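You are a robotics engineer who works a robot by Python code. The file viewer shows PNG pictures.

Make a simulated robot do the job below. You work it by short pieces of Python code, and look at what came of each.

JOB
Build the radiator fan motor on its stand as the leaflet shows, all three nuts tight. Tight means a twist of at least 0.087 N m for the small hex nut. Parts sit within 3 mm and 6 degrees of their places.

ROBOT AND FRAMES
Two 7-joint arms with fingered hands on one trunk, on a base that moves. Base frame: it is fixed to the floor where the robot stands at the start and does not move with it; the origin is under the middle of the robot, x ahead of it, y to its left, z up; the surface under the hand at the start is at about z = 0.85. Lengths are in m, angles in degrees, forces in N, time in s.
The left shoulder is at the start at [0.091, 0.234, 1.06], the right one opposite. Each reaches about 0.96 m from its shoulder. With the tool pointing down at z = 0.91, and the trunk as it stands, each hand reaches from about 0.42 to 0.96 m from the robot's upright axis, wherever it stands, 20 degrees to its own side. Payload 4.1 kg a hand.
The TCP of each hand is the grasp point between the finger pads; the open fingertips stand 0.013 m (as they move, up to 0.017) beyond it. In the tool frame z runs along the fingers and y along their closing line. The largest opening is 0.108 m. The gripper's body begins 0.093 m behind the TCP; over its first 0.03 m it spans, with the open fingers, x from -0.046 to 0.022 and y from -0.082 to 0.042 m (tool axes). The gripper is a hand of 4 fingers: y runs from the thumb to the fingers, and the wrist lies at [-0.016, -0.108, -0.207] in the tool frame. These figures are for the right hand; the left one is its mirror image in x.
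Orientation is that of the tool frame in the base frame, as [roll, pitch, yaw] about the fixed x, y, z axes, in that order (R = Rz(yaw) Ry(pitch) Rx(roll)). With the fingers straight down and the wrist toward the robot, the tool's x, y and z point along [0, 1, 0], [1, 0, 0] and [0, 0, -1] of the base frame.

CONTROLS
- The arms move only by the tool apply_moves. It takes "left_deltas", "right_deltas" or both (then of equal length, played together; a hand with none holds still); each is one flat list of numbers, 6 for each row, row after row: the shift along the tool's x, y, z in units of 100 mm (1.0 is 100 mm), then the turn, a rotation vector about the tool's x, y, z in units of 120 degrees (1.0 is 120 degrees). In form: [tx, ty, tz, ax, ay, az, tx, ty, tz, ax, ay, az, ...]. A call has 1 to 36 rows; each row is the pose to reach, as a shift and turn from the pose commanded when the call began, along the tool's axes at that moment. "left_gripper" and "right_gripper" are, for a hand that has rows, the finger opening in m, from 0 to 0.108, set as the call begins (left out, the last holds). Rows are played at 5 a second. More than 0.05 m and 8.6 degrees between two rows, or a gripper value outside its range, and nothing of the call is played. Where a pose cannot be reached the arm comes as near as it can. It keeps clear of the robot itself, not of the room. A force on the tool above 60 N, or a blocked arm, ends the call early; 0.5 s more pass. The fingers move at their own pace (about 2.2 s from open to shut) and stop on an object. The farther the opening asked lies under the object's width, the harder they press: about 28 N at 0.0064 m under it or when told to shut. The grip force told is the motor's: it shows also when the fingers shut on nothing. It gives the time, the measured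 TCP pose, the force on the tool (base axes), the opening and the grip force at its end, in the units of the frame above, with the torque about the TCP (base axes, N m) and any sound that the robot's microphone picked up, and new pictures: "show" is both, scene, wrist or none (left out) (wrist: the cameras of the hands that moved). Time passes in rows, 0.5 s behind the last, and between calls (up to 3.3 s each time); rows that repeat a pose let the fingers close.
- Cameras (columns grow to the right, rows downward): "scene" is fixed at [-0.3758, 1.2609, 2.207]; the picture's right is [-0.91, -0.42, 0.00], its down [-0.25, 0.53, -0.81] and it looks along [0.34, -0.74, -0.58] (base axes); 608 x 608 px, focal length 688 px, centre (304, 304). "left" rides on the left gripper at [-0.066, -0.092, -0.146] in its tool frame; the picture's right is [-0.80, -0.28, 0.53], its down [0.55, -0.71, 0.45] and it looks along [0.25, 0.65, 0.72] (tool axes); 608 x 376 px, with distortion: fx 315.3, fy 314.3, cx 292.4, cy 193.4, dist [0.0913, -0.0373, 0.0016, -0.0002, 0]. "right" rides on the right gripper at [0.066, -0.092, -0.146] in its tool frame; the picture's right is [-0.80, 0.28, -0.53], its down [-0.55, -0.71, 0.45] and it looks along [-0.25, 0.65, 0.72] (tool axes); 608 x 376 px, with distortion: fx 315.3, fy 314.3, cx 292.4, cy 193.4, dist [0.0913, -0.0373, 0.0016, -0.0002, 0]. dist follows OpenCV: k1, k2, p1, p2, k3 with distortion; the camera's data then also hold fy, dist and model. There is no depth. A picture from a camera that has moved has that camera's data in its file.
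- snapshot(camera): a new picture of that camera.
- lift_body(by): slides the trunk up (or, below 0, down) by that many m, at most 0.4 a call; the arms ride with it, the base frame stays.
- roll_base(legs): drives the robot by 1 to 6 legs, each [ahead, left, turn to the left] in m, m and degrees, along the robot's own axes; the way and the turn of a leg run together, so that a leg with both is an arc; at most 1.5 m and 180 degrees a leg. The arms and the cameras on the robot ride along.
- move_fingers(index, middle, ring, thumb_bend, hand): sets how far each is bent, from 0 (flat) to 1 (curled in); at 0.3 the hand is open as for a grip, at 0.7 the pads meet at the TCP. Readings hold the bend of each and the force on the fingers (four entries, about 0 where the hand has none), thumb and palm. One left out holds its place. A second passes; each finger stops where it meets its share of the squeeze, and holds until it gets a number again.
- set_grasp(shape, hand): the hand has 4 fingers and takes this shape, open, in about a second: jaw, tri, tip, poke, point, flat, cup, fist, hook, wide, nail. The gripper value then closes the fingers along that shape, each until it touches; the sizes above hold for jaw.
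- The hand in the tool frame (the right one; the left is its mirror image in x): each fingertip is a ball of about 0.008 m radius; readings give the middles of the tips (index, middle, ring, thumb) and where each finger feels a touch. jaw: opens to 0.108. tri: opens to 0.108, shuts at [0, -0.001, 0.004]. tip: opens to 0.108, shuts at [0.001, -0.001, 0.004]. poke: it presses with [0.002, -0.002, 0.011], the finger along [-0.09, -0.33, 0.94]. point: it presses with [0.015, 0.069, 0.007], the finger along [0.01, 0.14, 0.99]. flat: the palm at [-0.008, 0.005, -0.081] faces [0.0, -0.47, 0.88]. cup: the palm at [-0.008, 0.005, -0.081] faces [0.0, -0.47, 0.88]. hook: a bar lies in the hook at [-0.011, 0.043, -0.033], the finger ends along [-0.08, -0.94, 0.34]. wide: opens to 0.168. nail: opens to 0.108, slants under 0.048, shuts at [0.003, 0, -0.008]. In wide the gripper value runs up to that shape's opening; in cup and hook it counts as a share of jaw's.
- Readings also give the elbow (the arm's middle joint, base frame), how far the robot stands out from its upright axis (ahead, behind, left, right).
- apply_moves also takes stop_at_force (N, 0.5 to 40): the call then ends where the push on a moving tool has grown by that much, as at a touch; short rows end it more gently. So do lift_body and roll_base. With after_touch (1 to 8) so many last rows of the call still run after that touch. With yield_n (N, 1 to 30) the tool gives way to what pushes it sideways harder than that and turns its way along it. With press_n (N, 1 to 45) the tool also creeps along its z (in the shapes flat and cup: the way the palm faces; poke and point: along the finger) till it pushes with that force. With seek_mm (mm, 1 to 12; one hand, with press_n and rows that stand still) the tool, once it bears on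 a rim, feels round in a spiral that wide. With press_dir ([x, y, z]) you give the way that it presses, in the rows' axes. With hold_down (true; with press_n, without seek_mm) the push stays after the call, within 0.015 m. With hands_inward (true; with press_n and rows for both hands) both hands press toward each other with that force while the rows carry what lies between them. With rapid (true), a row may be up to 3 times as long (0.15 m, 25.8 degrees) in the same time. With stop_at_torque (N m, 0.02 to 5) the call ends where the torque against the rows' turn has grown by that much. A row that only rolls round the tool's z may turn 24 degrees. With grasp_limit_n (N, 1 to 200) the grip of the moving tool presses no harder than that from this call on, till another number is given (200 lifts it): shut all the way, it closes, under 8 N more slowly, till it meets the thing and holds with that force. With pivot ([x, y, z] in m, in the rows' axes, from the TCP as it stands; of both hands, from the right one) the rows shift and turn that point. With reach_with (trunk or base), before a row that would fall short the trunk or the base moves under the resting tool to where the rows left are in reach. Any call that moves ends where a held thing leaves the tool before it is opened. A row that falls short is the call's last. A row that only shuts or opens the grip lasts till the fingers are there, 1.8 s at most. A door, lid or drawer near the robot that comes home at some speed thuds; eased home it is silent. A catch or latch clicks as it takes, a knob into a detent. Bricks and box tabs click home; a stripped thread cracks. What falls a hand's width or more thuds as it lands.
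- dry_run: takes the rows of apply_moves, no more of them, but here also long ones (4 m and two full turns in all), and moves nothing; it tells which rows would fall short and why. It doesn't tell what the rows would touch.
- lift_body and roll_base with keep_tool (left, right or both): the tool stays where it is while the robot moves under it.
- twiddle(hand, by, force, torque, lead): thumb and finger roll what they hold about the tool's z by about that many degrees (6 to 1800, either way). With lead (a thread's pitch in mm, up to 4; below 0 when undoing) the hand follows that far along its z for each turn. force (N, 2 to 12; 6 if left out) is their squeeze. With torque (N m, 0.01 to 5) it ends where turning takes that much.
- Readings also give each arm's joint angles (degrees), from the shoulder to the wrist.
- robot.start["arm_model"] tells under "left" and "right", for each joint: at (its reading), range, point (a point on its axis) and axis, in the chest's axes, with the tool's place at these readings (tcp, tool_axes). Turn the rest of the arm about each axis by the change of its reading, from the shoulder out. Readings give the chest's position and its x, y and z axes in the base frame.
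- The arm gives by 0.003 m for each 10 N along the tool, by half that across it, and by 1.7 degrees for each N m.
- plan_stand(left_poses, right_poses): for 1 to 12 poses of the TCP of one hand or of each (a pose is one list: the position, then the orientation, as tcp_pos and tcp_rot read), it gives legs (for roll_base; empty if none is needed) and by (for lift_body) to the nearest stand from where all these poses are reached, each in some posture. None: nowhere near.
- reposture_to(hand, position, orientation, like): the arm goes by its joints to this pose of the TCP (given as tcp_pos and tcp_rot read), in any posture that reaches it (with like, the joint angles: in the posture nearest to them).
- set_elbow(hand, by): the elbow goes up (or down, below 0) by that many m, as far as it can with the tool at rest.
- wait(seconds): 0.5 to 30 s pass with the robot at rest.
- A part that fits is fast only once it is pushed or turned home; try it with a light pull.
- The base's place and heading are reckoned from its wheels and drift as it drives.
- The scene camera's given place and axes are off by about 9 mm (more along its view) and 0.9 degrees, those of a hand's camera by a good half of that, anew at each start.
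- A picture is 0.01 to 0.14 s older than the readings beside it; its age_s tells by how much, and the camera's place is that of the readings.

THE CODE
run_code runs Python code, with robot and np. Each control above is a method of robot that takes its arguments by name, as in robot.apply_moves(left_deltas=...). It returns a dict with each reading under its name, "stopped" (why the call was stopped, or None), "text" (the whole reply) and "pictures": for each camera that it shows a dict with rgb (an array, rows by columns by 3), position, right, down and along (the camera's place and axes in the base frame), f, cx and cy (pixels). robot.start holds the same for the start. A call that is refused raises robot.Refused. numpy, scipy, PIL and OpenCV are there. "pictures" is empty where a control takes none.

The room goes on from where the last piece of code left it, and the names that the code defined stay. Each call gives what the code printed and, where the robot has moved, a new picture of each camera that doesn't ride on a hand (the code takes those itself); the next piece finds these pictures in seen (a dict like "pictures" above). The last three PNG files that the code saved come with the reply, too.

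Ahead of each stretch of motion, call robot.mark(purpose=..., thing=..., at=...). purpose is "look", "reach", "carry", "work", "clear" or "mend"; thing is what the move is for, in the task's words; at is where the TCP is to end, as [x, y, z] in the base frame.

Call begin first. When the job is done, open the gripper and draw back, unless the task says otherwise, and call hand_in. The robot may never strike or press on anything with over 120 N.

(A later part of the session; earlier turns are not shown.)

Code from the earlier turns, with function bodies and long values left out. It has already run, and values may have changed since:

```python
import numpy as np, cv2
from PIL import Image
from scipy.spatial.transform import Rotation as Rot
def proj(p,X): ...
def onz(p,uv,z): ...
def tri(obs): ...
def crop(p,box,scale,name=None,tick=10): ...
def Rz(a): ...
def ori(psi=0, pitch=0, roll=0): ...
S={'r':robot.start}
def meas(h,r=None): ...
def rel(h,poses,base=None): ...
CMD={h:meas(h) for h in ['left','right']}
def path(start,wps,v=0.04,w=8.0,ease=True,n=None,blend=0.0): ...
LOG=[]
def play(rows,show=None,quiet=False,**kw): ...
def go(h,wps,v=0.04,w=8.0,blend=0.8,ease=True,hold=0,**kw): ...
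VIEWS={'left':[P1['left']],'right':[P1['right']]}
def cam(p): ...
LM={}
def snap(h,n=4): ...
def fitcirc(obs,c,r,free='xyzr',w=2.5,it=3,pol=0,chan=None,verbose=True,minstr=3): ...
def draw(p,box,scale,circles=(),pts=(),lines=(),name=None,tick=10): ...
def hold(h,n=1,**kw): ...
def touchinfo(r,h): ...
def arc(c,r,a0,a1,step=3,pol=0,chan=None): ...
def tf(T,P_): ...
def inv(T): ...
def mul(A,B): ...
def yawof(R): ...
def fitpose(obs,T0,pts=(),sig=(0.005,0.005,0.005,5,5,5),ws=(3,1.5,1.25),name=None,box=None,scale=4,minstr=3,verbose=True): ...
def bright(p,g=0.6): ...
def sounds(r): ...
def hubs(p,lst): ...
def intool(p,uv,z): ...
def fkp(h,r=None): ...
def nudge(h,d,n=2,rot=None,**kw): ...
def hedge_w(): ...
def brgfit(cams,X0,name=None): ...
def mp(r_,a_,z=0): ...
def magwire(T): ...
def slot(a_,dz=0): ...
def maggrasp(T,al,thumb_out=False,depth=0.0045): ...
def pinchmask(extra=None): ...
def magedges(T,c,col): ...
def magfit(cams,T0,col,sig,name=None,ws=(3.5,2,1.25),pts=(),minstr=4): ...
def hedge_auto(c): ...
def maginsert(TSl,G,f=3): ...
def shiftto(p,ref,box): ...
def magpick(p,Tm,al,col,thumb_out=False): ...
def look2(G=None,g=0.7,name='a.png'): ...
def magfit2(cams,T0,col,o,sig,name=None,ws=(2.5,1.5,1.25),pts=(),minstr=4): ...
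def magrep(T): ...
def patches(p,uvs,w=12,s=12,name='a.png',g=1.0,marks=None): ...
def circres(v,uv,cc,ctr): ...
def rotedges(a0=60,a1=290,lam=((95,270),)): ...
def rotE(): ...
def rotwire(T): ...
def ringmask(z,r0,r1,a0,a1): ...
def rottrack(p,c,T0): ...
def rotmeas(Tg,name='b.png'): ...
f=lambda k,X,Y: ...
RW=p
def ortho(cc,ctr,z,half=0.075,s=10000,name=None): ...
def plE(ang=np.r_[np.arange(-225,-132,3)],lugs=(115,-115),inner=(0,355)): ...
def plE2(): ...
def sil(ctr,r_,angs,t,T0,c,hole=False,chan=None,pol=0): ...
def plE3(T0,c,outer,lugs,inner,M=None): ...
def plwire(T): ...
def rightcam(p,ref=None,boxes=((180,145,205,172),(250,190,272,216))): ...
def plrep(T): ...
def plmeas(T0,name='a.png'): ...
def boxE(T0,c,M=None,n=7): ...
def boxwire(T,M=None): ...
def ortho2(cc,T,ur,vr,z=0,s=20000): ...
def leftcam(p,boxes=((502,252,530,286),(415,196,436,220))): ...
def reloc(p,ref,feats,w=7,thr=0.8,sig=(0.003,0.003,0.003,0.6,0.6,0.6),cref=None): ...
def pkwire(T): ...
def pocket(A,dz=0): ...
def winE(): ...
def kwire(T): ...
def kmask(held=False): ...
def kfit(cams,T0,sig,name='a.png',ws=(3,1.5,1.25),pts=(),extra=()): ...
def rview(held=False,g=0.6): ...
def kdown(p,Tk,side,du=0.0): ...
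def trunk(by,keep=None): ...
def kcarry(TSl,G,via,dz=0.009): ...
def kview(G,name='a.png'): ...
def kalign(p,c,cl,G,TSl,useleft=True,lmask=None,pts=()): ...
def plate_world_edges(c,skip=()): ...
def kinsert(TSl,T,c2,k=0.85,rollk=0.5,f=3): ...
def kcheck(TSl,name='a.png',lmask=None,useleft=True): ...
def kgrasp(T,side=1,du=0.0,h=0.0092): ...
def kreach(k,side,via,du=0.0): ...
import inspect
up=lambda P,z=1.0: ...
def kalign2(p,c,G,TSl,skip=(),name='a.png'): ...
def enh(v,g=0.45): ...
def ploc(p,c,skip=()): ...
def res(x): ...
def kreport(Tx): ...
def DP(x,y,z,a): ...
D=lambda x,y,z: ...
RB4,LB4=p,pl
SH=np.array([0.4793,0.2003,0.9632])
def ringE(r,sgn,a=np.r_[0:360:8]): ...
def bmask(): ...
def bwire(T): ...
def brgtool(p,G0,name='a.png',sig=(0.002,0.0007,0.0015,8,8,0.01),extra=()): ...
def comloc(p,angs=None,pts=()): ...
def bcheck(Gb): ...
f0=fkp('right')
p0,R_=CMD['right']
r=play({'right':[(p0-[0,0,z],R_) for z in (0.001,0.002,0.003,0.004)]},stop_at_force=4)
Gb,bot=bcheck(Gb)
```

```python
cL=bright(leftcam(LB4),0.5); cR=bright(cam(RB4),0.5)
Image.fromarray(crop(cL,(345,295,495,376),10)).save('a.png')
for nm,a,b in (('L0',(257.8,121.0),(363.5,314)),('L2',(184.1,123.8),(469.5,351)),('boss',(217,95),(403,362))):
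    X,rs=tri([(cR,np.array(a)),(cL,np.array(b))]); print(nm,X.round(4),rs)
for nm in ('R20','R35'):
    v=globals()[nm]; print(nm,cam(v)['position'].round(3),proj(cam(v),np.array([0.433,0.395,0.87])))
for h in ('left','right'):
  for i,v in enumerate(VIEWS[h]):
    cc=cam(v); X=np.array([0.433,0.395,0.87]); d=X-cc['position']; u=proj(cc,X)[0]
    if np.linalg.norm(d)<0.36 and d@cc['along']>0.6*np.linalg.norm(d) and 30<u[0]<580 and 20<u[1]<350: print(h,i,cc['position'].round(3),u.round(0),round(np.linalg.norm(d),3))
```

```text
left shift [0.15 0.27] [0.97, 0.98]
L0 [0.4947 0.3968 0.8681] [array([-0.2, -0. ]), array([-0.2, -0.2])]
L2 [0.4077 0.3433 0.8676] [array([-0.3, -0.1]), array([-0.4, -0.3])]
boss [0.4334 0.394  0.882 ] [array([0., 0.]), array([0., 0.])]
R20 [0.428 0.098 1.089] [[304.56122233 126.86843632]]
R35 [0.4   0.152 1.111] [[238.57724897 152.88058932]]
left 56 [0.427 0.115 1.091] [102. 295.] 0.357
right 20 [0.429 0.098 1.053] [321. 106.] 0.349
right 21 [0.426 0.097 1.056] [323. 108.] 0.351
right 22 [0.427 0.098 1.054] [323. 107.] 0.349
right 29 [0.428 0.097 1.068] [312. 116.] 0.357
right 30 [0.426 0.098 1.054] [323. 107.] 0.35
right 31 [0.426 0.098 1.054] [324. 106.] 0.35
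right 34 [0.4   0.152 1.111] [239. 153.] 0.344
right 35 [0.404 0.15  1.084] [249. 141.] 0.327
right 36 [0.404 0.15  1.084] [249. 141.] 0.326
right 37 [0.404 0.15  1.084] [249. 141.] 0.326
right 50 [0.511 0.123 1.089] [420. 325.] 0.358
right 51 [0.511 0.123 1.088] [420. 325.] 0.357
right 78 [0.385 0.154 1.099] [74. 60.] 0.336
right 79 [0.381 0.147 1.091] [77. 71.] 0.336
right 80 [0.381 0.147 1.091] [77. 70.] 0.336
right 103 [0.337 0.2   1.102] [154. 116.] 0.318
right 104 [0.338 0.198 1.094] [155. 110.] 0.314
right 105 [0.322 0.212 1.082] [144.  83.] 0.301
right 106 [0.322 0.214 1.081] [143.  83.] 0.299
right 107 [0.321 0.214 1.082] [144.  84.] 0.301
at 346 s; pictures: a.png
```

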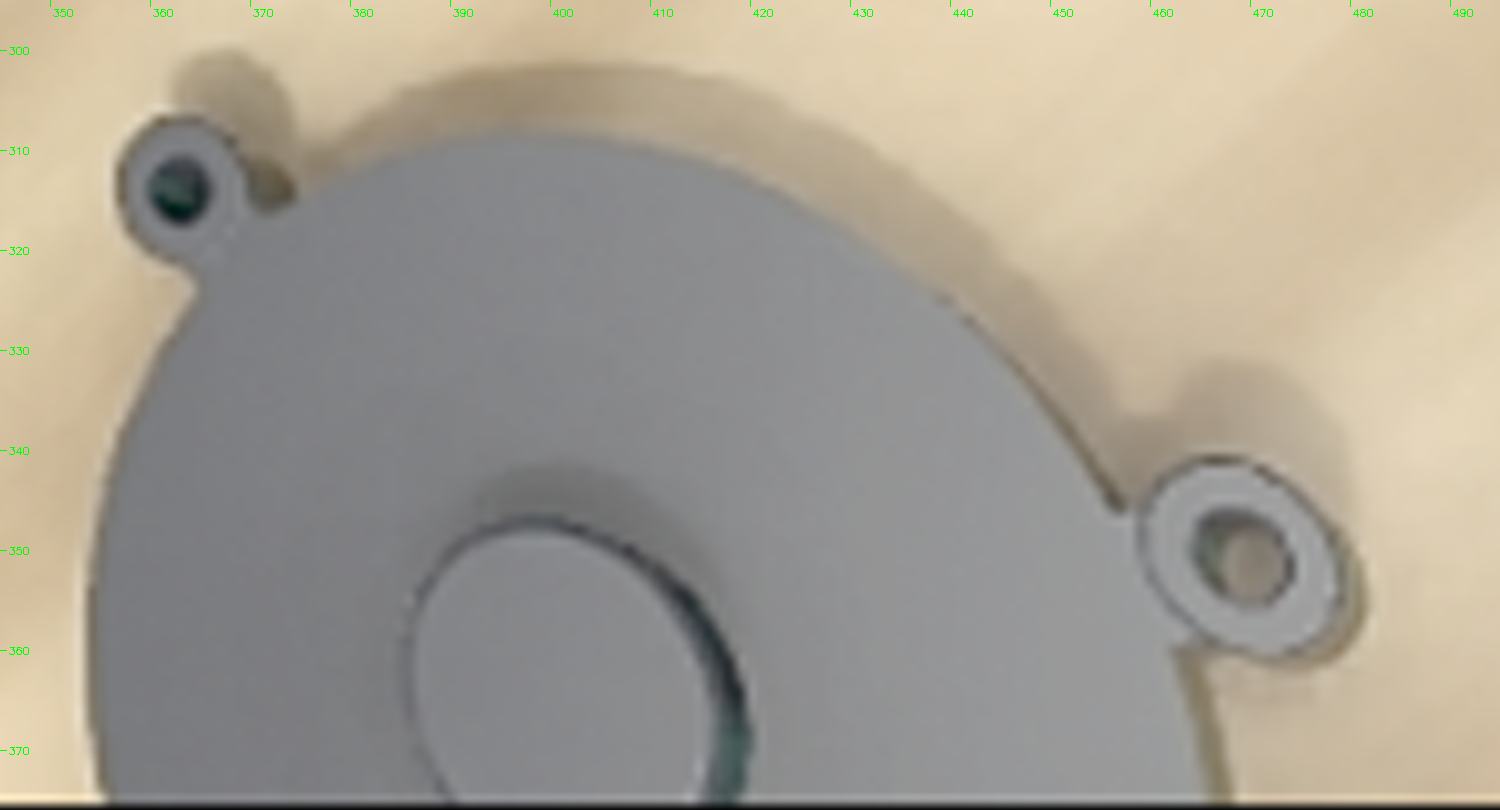

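```python
cams_=[cR,cL]
def ell(cams,x0,free='xyzr',angs=None,w=2.5,**k):
    return fitcirc([(c_,a_) for c_,a_ in zip(cams,angs or [np.r_[0:360:10]]*len(cams))],np.array(x0[:3]),x0[3],free=free,w=w,**k)
top=ell(cams_,(0.4334,0.394,0.868,0.053),angs=[np.r_[15:105:4,130:225:4,255:345:4],np.r_[15:40:3,255:345:3]],w=3)
h0=ell(cams_,(0.4947,0.3968,0.868,0.0035),w=1.5,pol=1); h2=ell(cams_,(0.4077,0.3433,0.868,0.004),w=1.5)
X1=onz(cR,np.array([[202.2,63.4]]),0.868)[0]; h1=ell([cR],tuple(X1)+(0.004,),free='xyr',w=1.5,pol=1)
o0=ell(cams_,tuple(h0[:3])+(0.0075,),free='r',angs=[np.r_[-40:100:10],np.r_[-60:110:10]],w=2); o2=ell(cams_,tuple(h2[:3])+(0.009,),free='r',angs=[np.r_[130:350:10]]*2,w=2)
bs=ell(cams_,(0.4334,0.394,0.881,0.0165),angs=[np.r_[170:340:10],np.r_[0:60:10,200:360:10]],w=2)
C_=top[:3]
for h in (h0,h1,h2): d=h[:2]-C_[:2]; print(np.linalg.norm(d).round(4),np.degrees(np.arctan2(d[1],d[0])).round(1),h[2:].round(4))
for k in ('s0','sL','sR'): d=LM[k]['X'][:2]-SH[:2]; print(k,np.linalg.norm(d).round(4),np.degrees(np.arctan2(d[1],d[0])).round(1))
cs=[top,h0,h1,h2,o0,o2,bs,tuple(bs[:2])+(top[2],bs[3]),tuple(top[:2])+(0.853,top[3]),tuple(h2[:2])+(0.849,o2[3]),tuple(h0[:2])+(0.849,o0[3])]
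Image.fromarray(draw(cR,(155,50,275,150),11,circles=cs)).save('a.png')
Image.fromarray(draw(cL,(345,295,495,376),10,circles=cs)).save('b.png')
```

```text
circle [0.4332 0.389  0.8759 0.0509] n [69, 18] med 0.13
circle [0.495  0.3973 0.8681 0.0032] n [36, 36] med 0.29
circle [0.4076 0.3432 0.8682 0.0039] n [31, 36] med 0.26
circle [0.4095 0.4531 0.868  0.0029] n [36] med 0.14
circle [0.495  0.3973 0.8681 0.0078] n [14, 17] med 0.09
circle [0.4076 0.3432 0.8682 0.0082] n [20, 10] med 0.19
circle [0.4341 0.3919 0.8842 0.015 ] n [16, 17] med 0.31
0.0623 7.6 [0.8681 0.0032]
0.0683 110.3 [0.868  0.0029]
0.0525 -119.2 [0.8682 0.0039]
s0 0.0617 0.5
sL 0.061 115.3
sR 0.0605 -114.3
at 346 s; pictures: a.png, b.png
```

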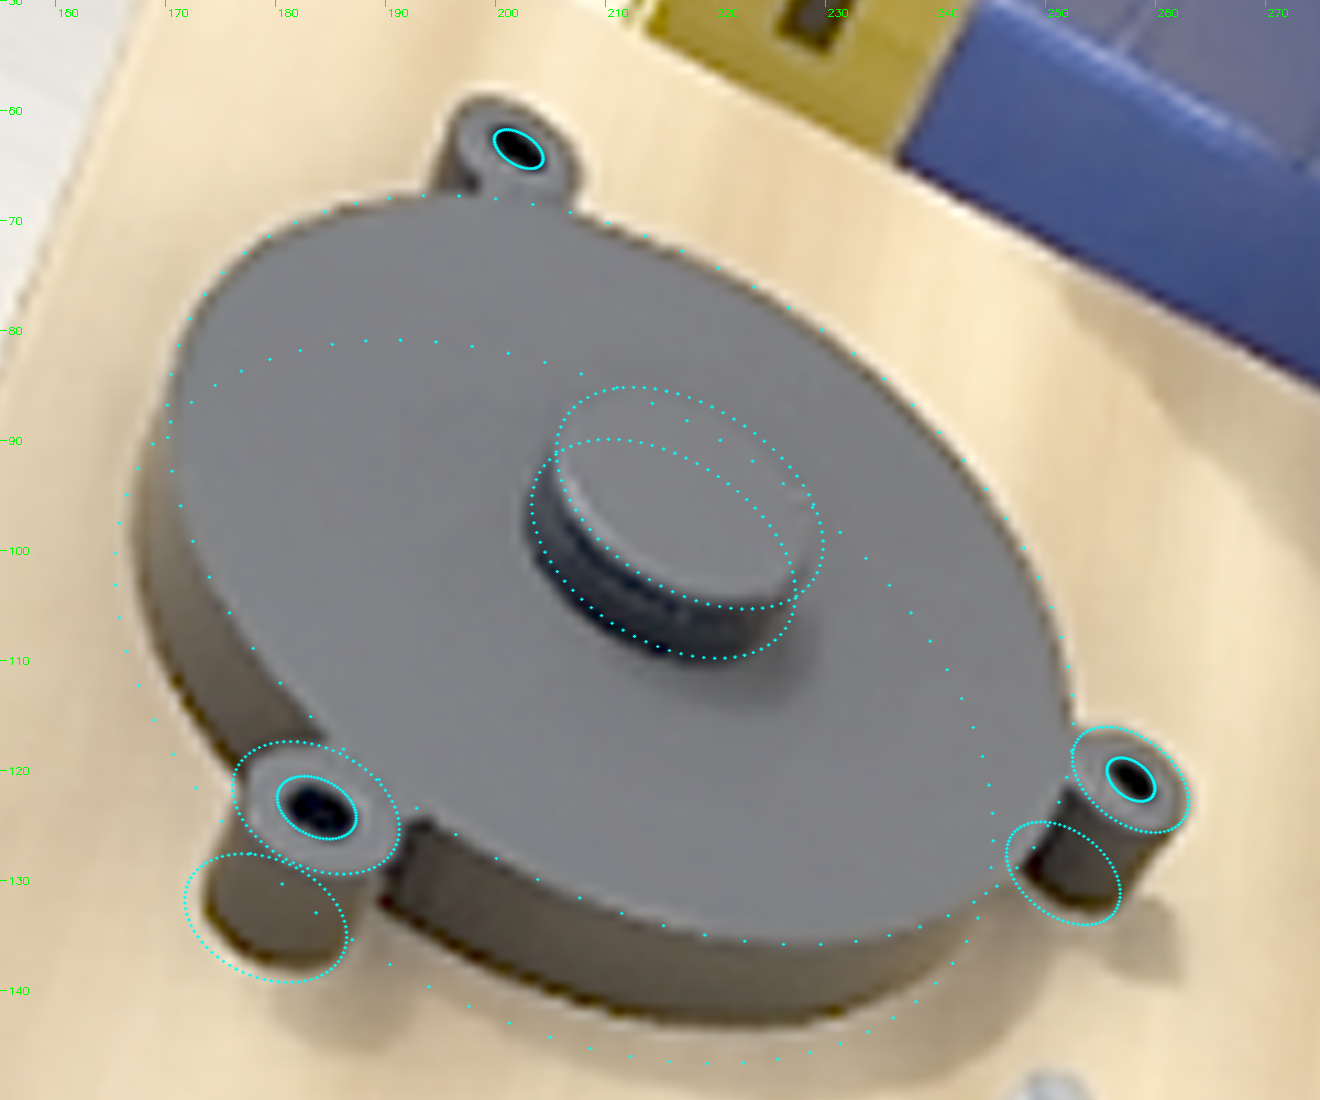

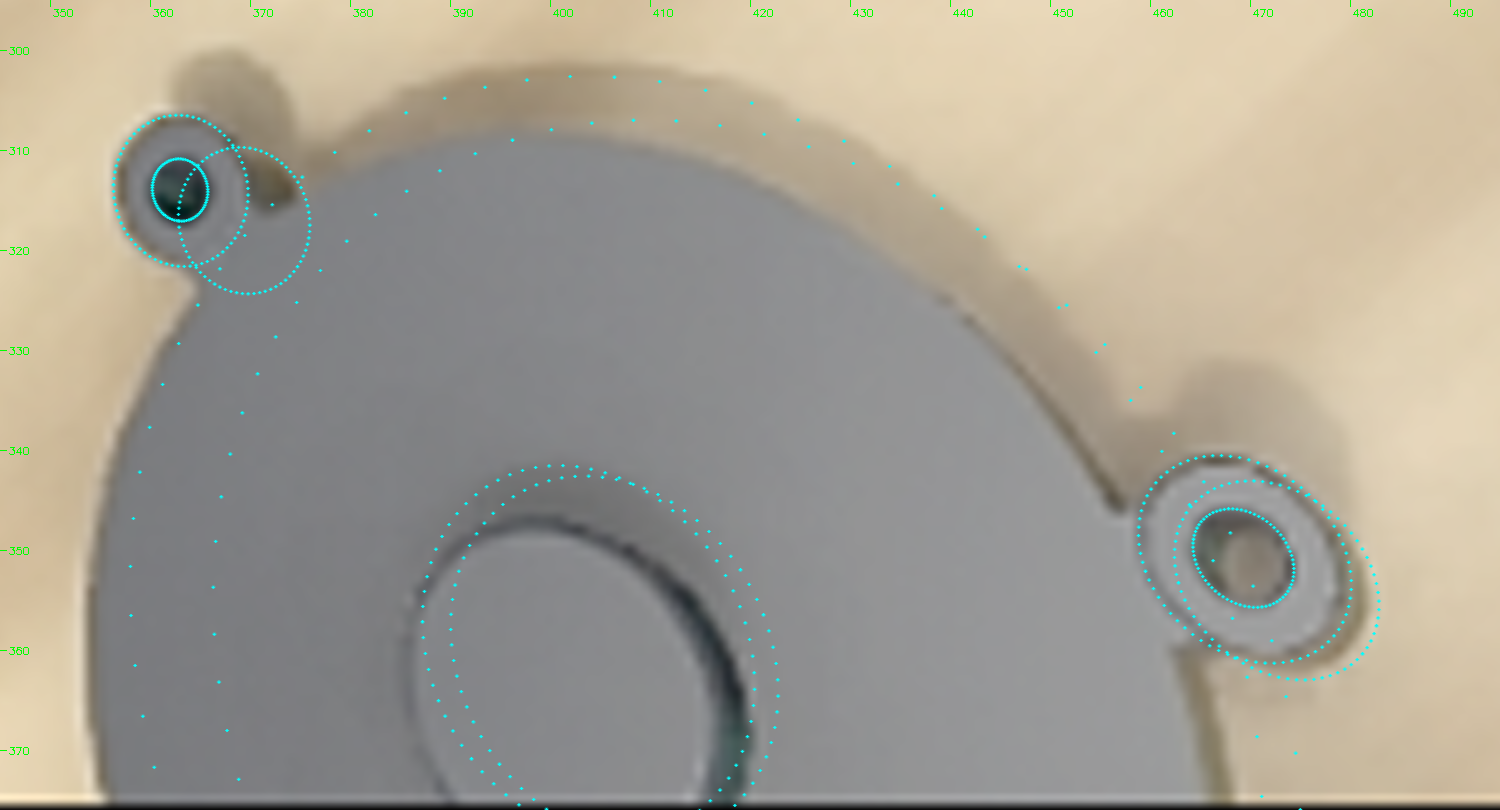

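```python
top=ell(cams_,(0.4340,0.3977,0.8681,0.0525),free='xyr',angs=[np.r_[15:105:4,130:225:4,255:345:4],np.r_[15:50:3,258:345:3]],w=2)
top2=ell(cams_,top,angs=[np.r_[15:105:4,130:225:4,255:345:4],np.r_[15:50:3,258:345:3]],w=1.5)
bot_=ell([cR],tuple(top[:2])+(0.853,top[3]),free='z',angs=[np.r_[200:225:3,258:310:3]],w=2.5)
bs=ell(cams_,tuple(top[:2])+(0.877,0.015),free='zr',angs=[np.r_[180:330:10],np.r_[0:60:10,200:360:10]],w=2)
lb=ell([cR],tuple(h2[:2])+(0.851,0.0075),free='z',angs=[np.r_[200:310:10]],w=2.5)
cs=[top,bot_,h0,h1,h2,bs,tuple(bs[:2])+(top[2],bs[3]),lb,tuple(h0[:2])+tuple(lb[2:]),tuple(h0[:3])+(0.0075,),tuple(h2[:3])+(0.0075,)]
Image.fromarray(draw(cR,(155,50,275,150),11,circles=cs)).save('a.png')
Image.fromarray(draw(cL,(345,295,495,376),10,circles=cs)).save('b.png')
for h in (h0,h1,h2): d=h[:2]-top[:2]; print(np.linalg.norm(d).round(4),np.degrees(np.arctan2(d[1],d[0])).round(1))
for i,r_ in enumerate(LOG):
    if r_.get('left_shape')=='wide' and r_.get('left_touch'): print(i,r_['time_s'],r_['left_tcp_pos'],r_['left_tcp_rot'],r_['left_force'],r_['left_opening'],r_['left_gripper_force'],r_['left_fingertips'],r_['left_touch'],r_['left_finger forces'][:5])
```

```text
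circle [0.4343 0.3977 0.8681 0.0521] n [69, 41] med 0.12
circle [0.4344 0.3979 0.8677 0.0522] n [69, 41] med 0.09
circle [0.4343 0.3977 0.851  0.0521] n [27] med 0.1
circle [0.4343 0.3977 0.8775 0.0137] n [15, 21] med 0.19
circle [0.4076 0.3432 0.8507 0.0075] n [11] med 0.22
0.0606 -0.4
0.0608 114.1
0.0607 -116.2
3 10.3 [0.5883, 0.3647, 0.8939] [179.7, 0.1, 84.9] [-0.4, -1.2, 1.1] 0.0985 27.7 [[-0.009, 0.0538, 0.0048], [0.0104, 0.0588, 0.0039], [0.0275, 0.059, 0.0002], [0.0071, -0.0548, 0.0031]] [[-0.0083, 0.0467, -0.0214], [0.0094, 0.0532, 0.0038], [0.028, 0.0539, 0.0], [0.0063, -0.0476, -0.0224]] [21.1, 8.9, 5.0, 0.1, 33.2]
4 14.4 [0.4985, 0.1944, 0.9386] [-179.7, 0.1, 170.0] [-0.4, -0.1, -4.7] 0.0978 28.2 [[-0.0092, 0.0518, 0.0064], [0.0091, 0.0563, 0.0052], [0.0261, 0.058, 0.0012], [0.0054, -0.0547, 0.0026]] [[-0.0075, 0.0453, -0.0198], [0.0087, 0.0513, 0.0047], [0.0264, 0.0533, 0.0001], [0.0052, -0.0477, -0.0212]] [14.7, 8.4, 6.5, 0.1, 27.8]
5 16.9 [0.4984, 0.1968, 0.9174] [179.2, -2.7, 170.6] [1.2, -1.8, 1.0] 0.0969 28.0 [[-0.009, 0.0509, 0.0063], [0.0084, 0.0558, 0.0051], [0.0258, 0.0569, 0.0012], [0.0076, -0.0557, 0.0018]] [[-0.0078, 0.0438, -0.0206], [0.0088, 0.0506, 0.0049], [0.0272, 0.0517, 0.0003], [0.0067, -0.0489, -0.0205]] [14.1, 8.2, 6.3, 0.0, 28.5]
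6 18.2 [0.4976, 0.1966, 0.9169] [178.9, -2.8, 170.6] [1.2, 0.2, 11.3] 0.0958 28.2 [[-0.009, 0.0509, 0.0063], [0.0084, 0.0558, 0.0051], [0.0272, 0.0568, 0.0005], [0.0057, -0.0554, 0.0023]] [[-0.0085, 0.0438, -0.0195], [0.0092, 0.0503, 0.0049], [0.0265, 0.0519, 0.0008], [0.0068, -0.0488, -0.0207]] [14.5, 8.2, 6.3, 0.0, 27.1]
7 19.7 [0.499, 0.1974, 0.9251] [179.3, -2.8, 170.5] [-0.1, -0.4, -4.0] 0.0963 28.0 [[-0.009, 0.0509, 0.0063], [0.0084, 0.0558, 0.0051], [0.0272, 0.0568, 0.0005], [0.0057, -0.0554, 0.0023]] [[-0.0079, 0.044, -0.0202], [0.0091, 0.0518, 0.0048], [0.0276, 0.0527, -0.0002], [0.0065, -0.0493, -0.0207]] [12.7, 8.2, 6.1, 0.1, 24.6]
8 22.0 [0.5006, 0.1961, 0.9163] [179.0, -2.4, 170.7] [0.6, -2.2, 22.8] 0.099 27.9 [[-0.0087, 0.0521, 0.0057], [0.0112, 0.0568, 0.0046], [0.0277, 0.0583, 0.0003], [0.006, -0.054, 0.0033]] [[-0.008, 0.0439, -0.0212], [0.0116, 0.0517, 0.0037], [0.0284, 0.0527, -0.0004], [0.0063, -0.0469, -0.0222]] [18.9, 7.7, 3.6, 0.0, 31.5]
9 23.3 [0.5005, 0.1962, 0.9168] [178.9, -2.6, 170.7] [1.8, -3.5, 10.0] 0.0991 27.8 [[-0.0087, 0.0521, 0.0057], [0.0112, 0.0568, 0.0046], [0.0277, 0.0583, 0.0003], [0.006, -0.054, 0.0033]] [[-0.0077, 0.0445, -0.0201], [0.0108, 0.0516, 0.0051], [0.0286, 0.0539, 0.0003], [0.0061, -0.0462, -0.0225]] [17.7, 7.7, 3.7, 0.0, 31.7]
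10 24.8 [0.4989, 0.1958, 0.9193] [179.4, -2.7, 170.8] [0.7, -2.8, -4.7] 0.0998 27.6 [[-0.0087, 0.0521, 0.0057], [0.0096, 0.0578, 0.0046], [0.0282, 0.0584, 0.0003], [0.0048, -0.0528, 0.0033]] [[-0.0083, 0.0439, -0.0201], [0.01, 0.0522, 0.0046], [0.0278, 0.0542, 0.0], [0.0063, -0.0465, -0.0211]] [17.3, 8.1, 4.3, 0.0, 31.6]
11 25.9 [0.5007, 0.1961, 0.918] [179.4, -2.9, 170.8] [3.2, -3.6, 3.0] 0.0998 28.2 [[-0.0101, 0.0517, 0.0052], [0.0096, 0.0578, 0.0046], [0.0282, 0.0584, 0.0003], [0.0048, -0.0528, 0.0033]] [[-0.0071, 0.0435, -0.0198], [0.0106, 0.0533, 0.0047], [0.0278, 0.0539, 0.0003], [0.0068, -0.0464, -0.021]] [17.7, 8.0, 4.1, 0.0, 32.6]
97 222.7 [0.7361, 0.2267, 0.8688] [-179.9, -0.3, 7.4] [-0.9, -0.5, 4.2] 0.1044 13.6 [[-0.0087, 0.0557, 0.0052], [0.0104, 0.056, 0.005], [0.0282, 0.0521, 0.0013], [0.0077, -0.0627, 0.0008]] [[-0.0079, 0.0505, -0.0005], [0.0087, 0.0506, 0.0018], [0.0251, 0.0479, 0.0004], [0.0075, -0.0566, 0.0015]] [6.5, 3.8, 1.4, 0.1, 12.0]
101 232.6 [0.7377, 0.2473, 0.8654] [177.6, 2.0, 124.0] [0.9, 0.5, 1.7] 0.1037 8.9 [[-0.0082, 0.061, 0.0044], [0.0103, 0.0615, 0.0042], [0.0279, 0.059, 0.0001], [0.0074, -0.0603, 0.0018]] [[-0.0076, 0.0546, -0.0009], [0.01, 0.0554, 0.0013], [0.0258, 0.0525, 0.0001], [0.0056, -0.053, -0.005]] [5.1, 3.9, 1.2, 0.1, 9.6]
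102 233.8 [0.7374, 0.2475, 0.8777] [177.6, 2.0, 124.0] [-0.2, 0.4, -0.7] 0.1036 9.1 [[-0.0089, 0.0606, 0.0036], [0.0098, 0.0606, 0.0035], [0.0265, 0.0584, 0.0], [0.0073, -0.0608, 0.0022]] [[-0.0073, 0.054, -0.001], [0.0103, 0.0564, 0.0014], [0.0245, 0.0519, -0.0003], [0.0057, -0.0534, -0.0043]] [4.8, 3.8, 1.8, 0.1, 9.9]
103 236.2 [0.5997, 0.2168, 1.0] [178.6, 2.7, 128.2] [0.6, 0.2, -1.0] 0.1075 9.1 [[-0.0081, 0.0609, 0.0043], [0.0098, 0.0606, 0.0035], [0.0265, 0.0584, 0.0], [0.0073, -0.0608, 0.0022]] [[-0.0072, 0.0549, -0.0003], [0.0096, 0.0547, 0.0006], [0.0252, 0.0517, -0.0018], [0.0068, -0.0541, -0.0045]] [4.4, 4.0, 1.6, 0.1, 9.3]
104 241.2 [0.4837, 0.1934, 0.9741] [179.7, 3.8, 128.0] [0.3, -1.4, 0.4] 0.1057 9.2 [[-0.0088, 0.0599, 0.0034], [0.0092, 0.0604, 0.0045], [0.027, 0.0577, 0.0001], [0.0067, -0.0609, 0.0021]] [[-0.007, 0.0531, 0.0006], [0.009, 0.055, 0.0018], [0.0249, 0.0528, -0.0022], [0.0056, -0.0531, -0.0029]] [4.5, 4.1, 1.5, 0.1, 9.3]
105 242.8 [0.4838, 0.1932, 0.9621] [179.7, 3.8, 128.0] [0.6, -0.8, -0.7] 0.1069 8.9 [[-0.0088, 0.0599, 0.0034], [0.0092, 0.0604, 0.0045], [0.0267, 0.0586, 0.0004], [0.0072, -0.06, 0.0018]] [[-0.0079, 0.0542, 0.0025], [0.0089, 0.0566, 0.0003], [0.0245, 0.053, -0.0029], [0.0063, -0.0527, -0.0032]] [4.3, 4.6, 1.2, 0.1, 8.6]
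106 244.7 [0.4839, 0.1933, 0.9429] [179.4, 14.2, 127.8] [0.1, 0.2, -0.7] 0.1053 9.0 [[-0.0088, 0.0599, 0.0034], [0.0097, 0.0602, 0.0058], [0.027, 0.058, 0.0006], [0.0072, -0.06, 0.0018]] [[-0.0062, 0.0537, 0.0032], [0.0092, 0.055, 0.0009], [0.0255, 0.0526, -0.0036], [0.0065, -0.0534, -0.0028]] [4.7, 4.4, 1.2, 0.0, 9.3]
107 246.2 [0.4838, 0.1921, 0.9395] [179.5, 14.2, 127.4] [-1.2, -2.1, 0.3] 0.1013 9.3 [[-0.0095, 0.0568, 0.0046], [0.0099, 0.0568, 0.0053], [0.027, 0.0579, 0.0001], [0.0063, -0.0554, 0.0023]] [[-0.0084, 0.0533, 0.0019], [0.0102, 0.0558, -0.0004], [0.0267, 0.0525, -0.004], [0.0059, -0.0517, -0.0031]] [3.5, 1.6, 0.4, 0.0, 6.7]
at 346 s; pictures: a.png, b.png
```

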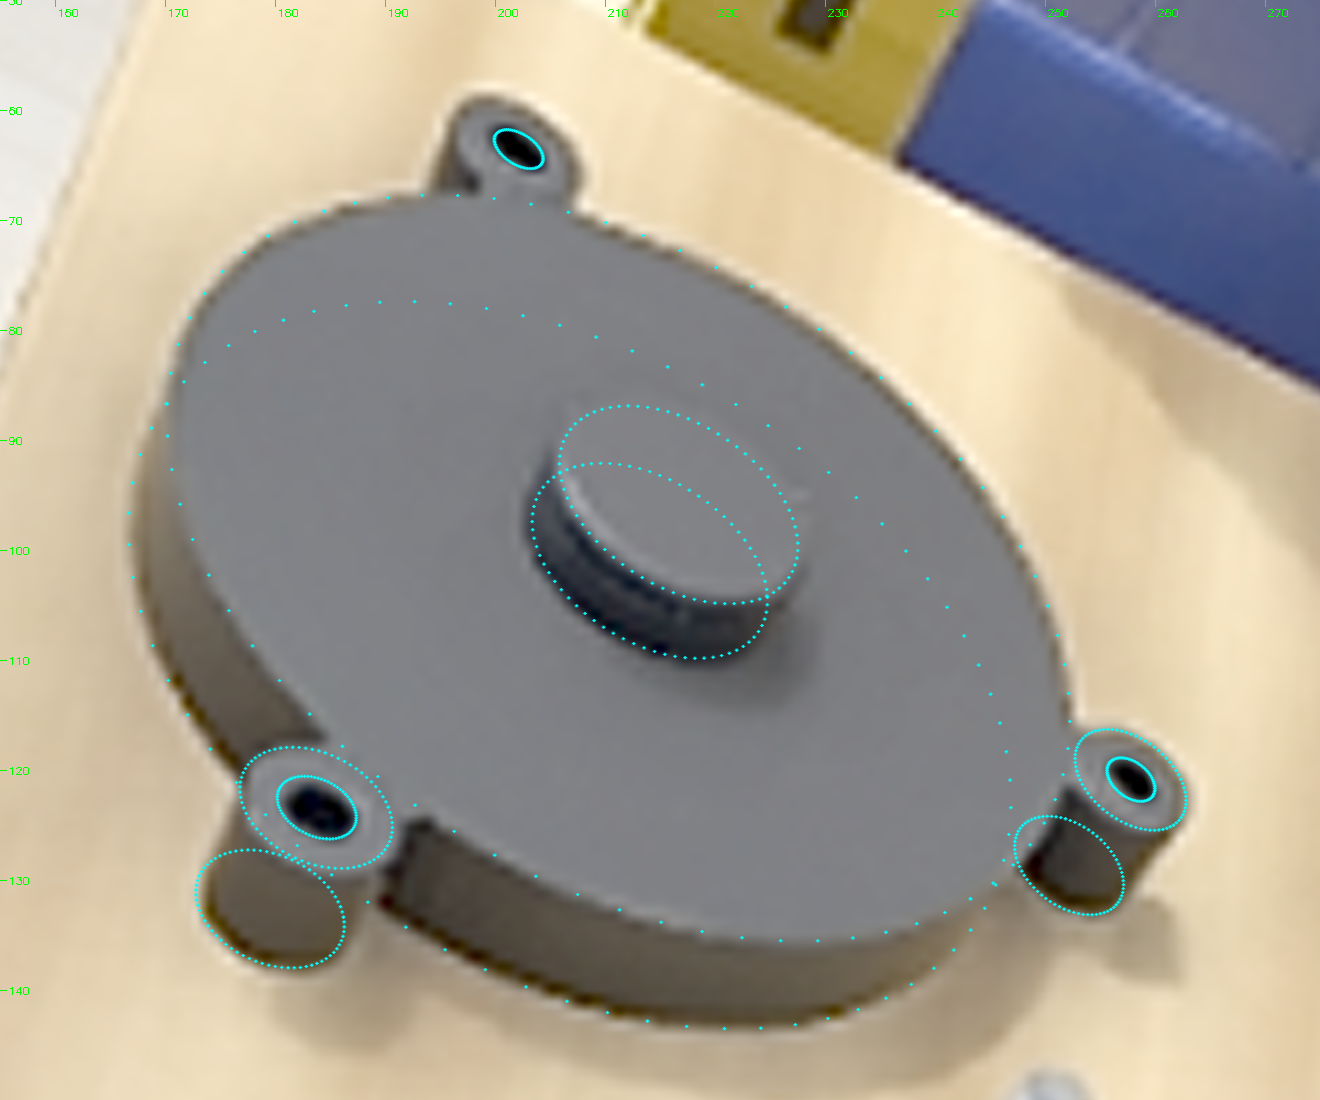

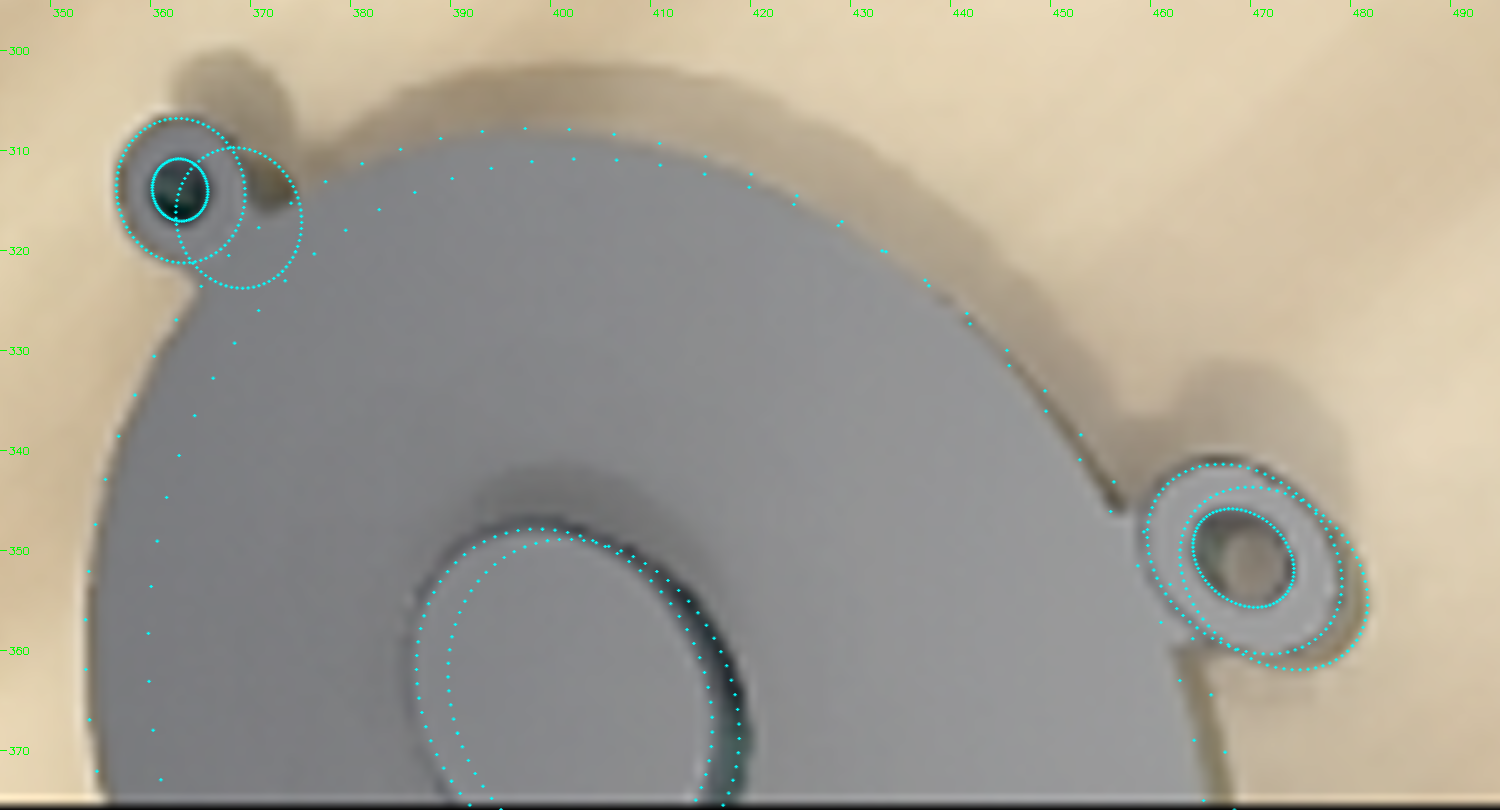

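```python
CV={'R':0.0521,'H':0.017,'rl':0.0607,'ro':0.0077,'rh':0.0034,'ang':(0,115,-115)}
TC=(np.array([0.4343,0.3977,0.868]),Rz(-0.9))
def cgrasp(T,z=0.8645):
    Rr=ori(yawof(T[1])-42,0); return np.r_[T[0][:2],z]-Rr@np.array([0.008,0.0,0]),Rr
Pc,Rc=cgrasp(TC); p0,R_=CMD['right']; pL,RL=CMD['left']
robot.mark(purpose='reach',thing='cover',at=Pc.tolist())
RR=[(p0,R_),(p0+[0,0,0.001],R_),(p0+[0,0,0.006],R_)]
RR+=path(RR[-1],[(p0+[0,-0.002,0.035],R_),(np.array([0.50,0.13,1.01]),ori(96,0)),(np.array([0.528,0.012,0.995]),ori(90,0))],0.035,8,blend=0.6)
n=len(RR)+1; RR+=[RR[-1]]
LL=path(CMD['left'],[(Pc+[0.004,-0.004,0.10],Rc),(Pc+[0,0,0.04],Rc)],n=n,blend=0.6)
t=robot.dry_run(left_deltas=rel('left',LL+[(Pc,Rc)]),right_deltas=rel('right',RR+[RR[-1]]))['text']; print(n,t[:300]); assert t.startswith('every row')
print(S['r']['left_elbow'])
r=play({'left':LL,'right':RR},left_gripper=0.134,right_gripper=0.032); touchinfo(r,'left'); sounds(r)
p=snap('right'); pl=snap('left')
def cwire(T):
    a=np.radians(np.r_[0:361:10]); U=np.c_[np.cos(a),np.sin(a),0*a]; L=[tf(T,U*CV['R']),tf(T,U*CV['R']-[0,0,CV['H']])]
    for A in CV['ang']:
        o=Rz(A)@np.array([CV['rl'],0,0]); L+=[tf(T,o+U*CV['ro']),tf(T,o+U*CV['rh']),tf(T,o+U*CV['ro']-[0,0,CV['H']])]
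    return L
lmk=[LM[k]['X'] for k in ('s0','sL','sR','bFL','bFR','bBL','bBR')]
Image.fromarray(np.vstack([draw(bright(cam(q),0.7),(0,0,608,376),2,pts=lmk,lines=cwire(TC),tick=20) for q in (p,pl)])).save('a.png')
```

```text
12 every row is in reach
left fingertips at the last pose, as now bent (base frame): [[0.473, 0.341, 0.864], [0.486, 0.353, 0.866], [0.499, 0.366, 0.87], [0.383, 0.444, 0.868]]
right fingertips at the last pose, as now bent (base frame): [[0.525, 0.026, 1.003], [0.536, 0.009, 1.058], [0.554, 0.006, 1.0
[0.0552, 0.5269, 1.1938]
t=349.0 stopped=None
 left p=[0.4297, 0.3913, 0.9052] rpy=[179.9, -0.1, 47.5] psi=-42.5 F=[-0.5, 0.0, 0.2] T=[0.0, 0.0, 0.01] open=0.1359 gf=0.1 elbow=[0.0212, 0.534, 1.1559] q=[124.8, 118.0, -125.6, 125.5, 112.1, -49.4, -21.5]
 right p=[0.5261, 0.0112, 0.9937] rpy=[180.0, -0.3, 180.0] psi=90.0 F=[0.3, 0.1, 0.2] T=[0.0, 0.0, 0.03] open=0.0319 gf=0.1 elbow=[0.3945, -0.4103, 1.2054] q=[103.5, 43.3, -75.8, 103.1, 116.3, -52.8, -11.1]
  left joints allow a turn about the tool's z of: [180.0, -160.0]
  right joints allow a turn about the tool's z of: [190.0, -150.0]
  meas-cmd left [ 0.8 -0.5  0.7] [ 0.01 -0.14  0.4 ]
  meas-cmd right [-1.9 -0.8 -1.3] [0.  0.3 0. ]
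 tips [[-0.0097, 0.0751, -0.0048], [0.0101, 0.0757, -0.0032], [0.0272, 0.0748, -0.0084], [0.0089, -0.075, -0.0041]] ff [0.1, 0.0, 0.0, 0.1, 0.0, 0.1] bend [0.24, 0.24, 0.22, 0.01]
at 349 s; pictures: scene, a.png
```

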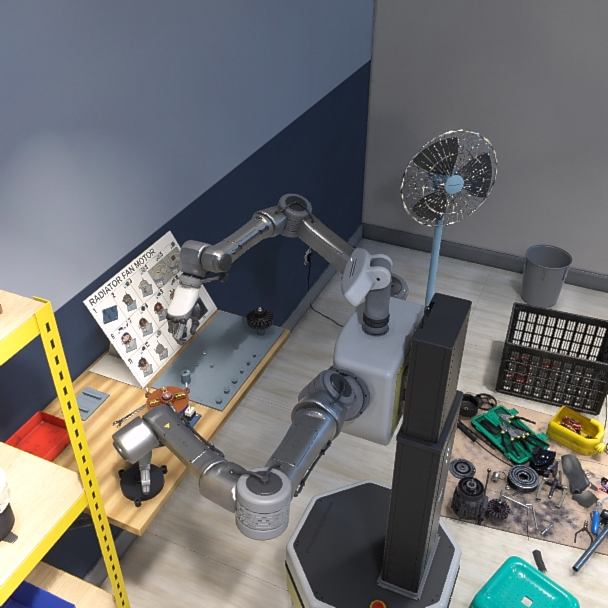

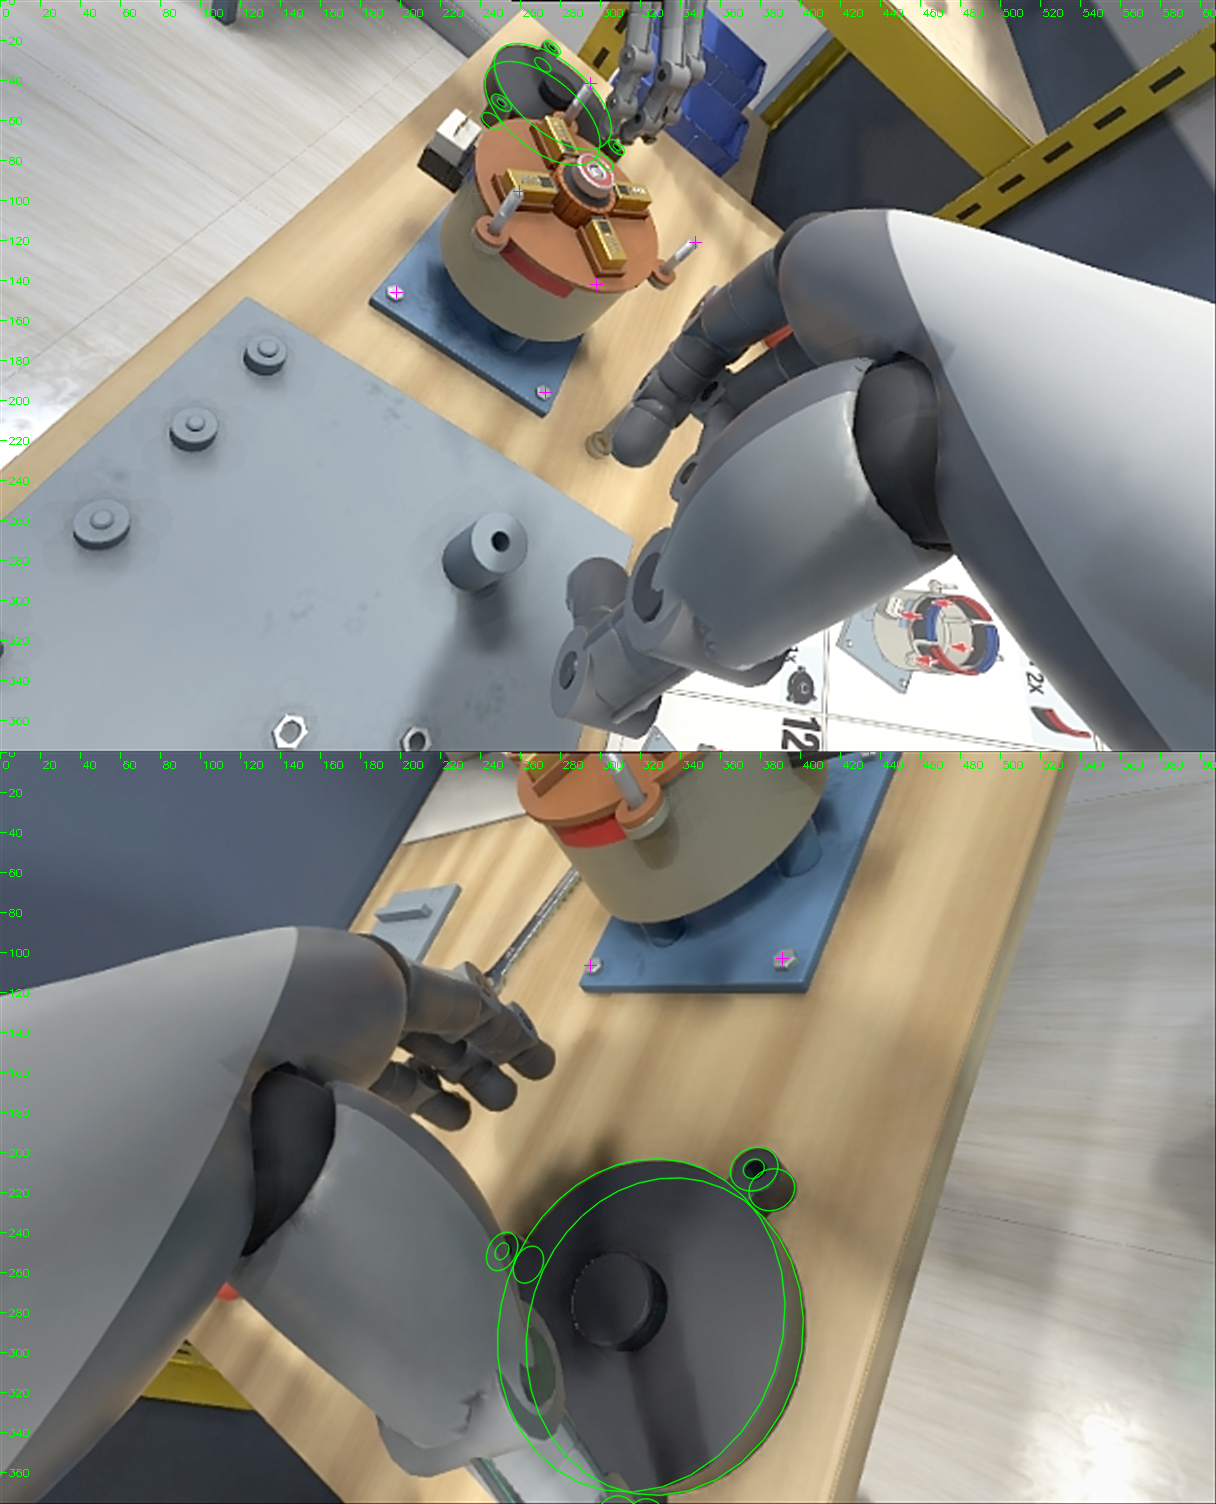

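```python
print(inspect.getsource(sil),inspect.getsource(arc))
RC=p
def lmask_():
    m=np.full((376,608),255,np.uint8); cv2.fillPoly(m,[np.array([(0,100),(150,80),(240,100),(284,150),(262,190),(240,205),(268,260),(286,320),(290,350),(320,376),(0,376)])],0); return m
def coverE(T0,c,lugs=(0,115,-115),rim=None):
    rim=np.r_[np.arange(-103,-11,3),np.arange(12,104,3),np.arange(127,234,3)] if rim is None else rim
    E=[sil((0,0,0),CV['R'],rim,CV['H'],T0,c)]
    for A in lugs:
        o=Rz(A)@np.array([CV['rl'],0,0]); E.append(sil(o,CV['ro'],A+np.arange(-110,111,15),CV['H'],T0,c))
    for e in E: e['pol']=1; e['chan']=None
    return E
c=bright(cam(pl),0.6); c['emask']=lmask_()
T=fitpose([(c,coverE(TC,c))],TC,sig=(0.002,0.002,0.001,0.1,0.1,0.5),name='a.png',box=(230,180,420,376),scale=5)
print(((T[0]-TC[0])*1000).round(1),((c['T'][0]-CMD['left'][0])*1000).round(1))
```

```text
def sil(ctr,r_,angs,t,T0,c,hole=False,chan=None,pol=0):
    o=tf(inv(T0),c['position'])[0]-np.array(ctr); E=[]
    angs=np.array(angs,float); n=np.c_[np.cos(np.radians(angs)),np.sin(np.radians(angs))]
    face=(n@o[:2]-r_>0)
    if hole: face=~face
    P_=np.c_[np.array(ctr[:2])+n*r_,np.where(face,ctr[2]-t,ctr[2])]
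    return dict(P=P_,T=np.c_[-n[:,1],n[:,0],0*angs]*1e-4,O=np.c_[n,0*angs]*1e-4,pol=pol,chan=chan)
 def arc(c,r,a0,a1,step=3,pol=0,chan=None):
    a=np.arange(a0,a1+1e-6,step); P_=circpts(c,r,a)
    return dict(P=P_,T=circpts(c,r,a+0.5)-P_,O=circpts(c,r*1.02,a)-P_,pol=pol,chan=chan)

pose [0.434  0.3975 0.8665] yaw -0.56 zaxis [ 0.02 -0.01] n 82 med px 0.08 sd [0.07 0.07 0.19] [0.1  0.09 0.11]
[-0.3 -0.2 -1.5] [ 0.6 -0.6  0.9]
at 349 s; pictures: a.png
```

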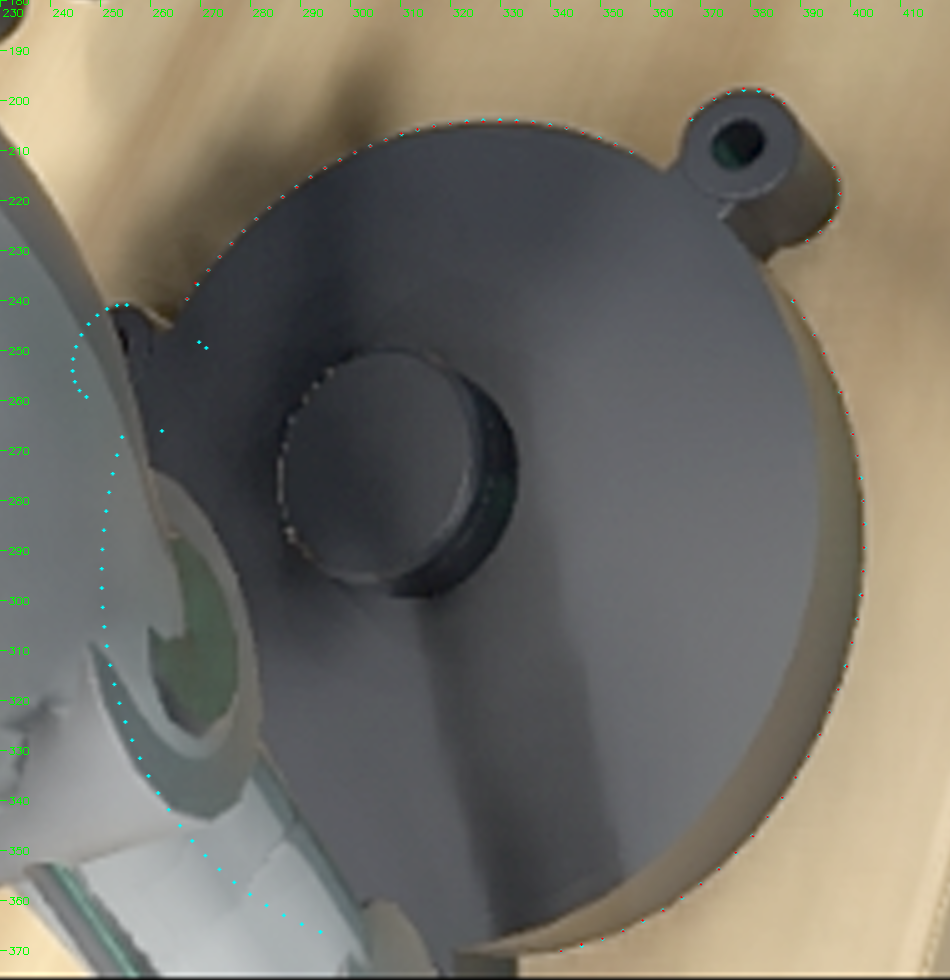

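```python
TCl=T; Pc,Rc=cgrasp(TCl,0.8632); Pc=Pc-[0.0004,-0.0004,0.0004]
r=go('left',[(Pc+[0,0,0.012],Rc),(Pc,Rc)],v=0.012,left_gripper=0.12,stop_at_force=5); touchinfo(r,'left')
pl=snap('left'); c=bright(cam(pl),0.6); c['emask']=lmask_()
T=fitpose([(c,coverE(TCl,c))],TCl,sig=(0.002,0.002,0.001,0.1,0.1,0.5),name='a.png',box=(180,120,420,376),scale=4)
Gc=mul(inv(c['T']),T); print((Gc[0]*1000).round(1),Rot.from_matrix(Gc[1]).as_euler('xyz',degrees=True).round(1))
if abs(Gc[0][0]-0.008)<0.003 and abs(Gc[0][1])<0.003 and Gc[0][2]<-0.002:
    r=hold('left',4,left_gripper=0.0,grasp_limit_n=16); touchinfo(r,'left')
```

```text
t=351.1 stopped=None
 left p=[0.4275, 0.3928, 0.8638] rpy=[-180.0, 0.0, 47.9] psi=-42.1 F=[-0.8, 1.0, -0.6] T=[-0.02, -0.02, 0.01] open=0.1199 gf=0.1 elbow=[0.0286, 0.5327, 1.1614] q=[115.7, 115.9, -125.2, 126.2, 110.4, -40.9, -23.1]
  left joints allow a turn about the tool's z of: [180.0, -160.0]
  meas-cmd left [-0.7  0.8  1. ] [0.   0.   0.46]
 tips [[-0.0086, 0.067, 0.0012], [0.01, 0.0682, 0.0009], [0.0266, 0.0679, -0.0034], [0.0075, -0.0677, -0.0024]] ff [0.0, 0.1, 0.0, 0.1, 0.0, 0.0] bend [0.28, 0.27, 0.27, 0.37]
pose [0.4336 0.3982 0.8674] yaw -0.57 zaxis [ 0.04 -0.  ] n 60 med px 0.07 sd [0.12 0.1  0.27] [0.1  0.09 0.11]
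[ 7.3  0.7 -3.7] [-180.    -0.    48.5]
t=353.0 stopped=None
 left p=[0.428, 0.3916, 0.8638] rpy=[179.9, -0.1, 47.9] psi=-42.1 F=[-0.6, 0.7, 1.6] T=[-0.01, -0.02, -0.01] open=0.1018 gf=16.3 elbow=[0.0284, 0.5335, 1.1637] q=[115.7, 115.9, -125.2, 126.2, 110.4, -41.0, -23.1]
  left_mean force: [-0.17, 0.11, 0.97]
  left_touch: [[-0.0067, 0.0492, -0.0031], [0.0088, 0.052, 0.0036], [0.0254, 0.05, -0.0007], [0.0072, -0.0519, -0.0028]]
  right_mean force: [-0.11, -0.04, -0.25]
  left joints allow a turn about the tool's z of: [180.0, -160.0]
  meas-cmd left [-0.2 -0.4  1. ] [ 0.01 -0.14  0.46]
 tips [[-0.0083, 0.0559, 0.0051], [0.0104, 0.0569, 0.0036], [0.0283, 0.0555, 0.0], [0.0067, -0.0593, 0.0033]] ff [6.1, 5.3, 2.6, 0.0, 14.6, 0.0] bend [0.33, 0.33, 0.36, 0.32]
at 353 s; pictures: scene, a.png
```

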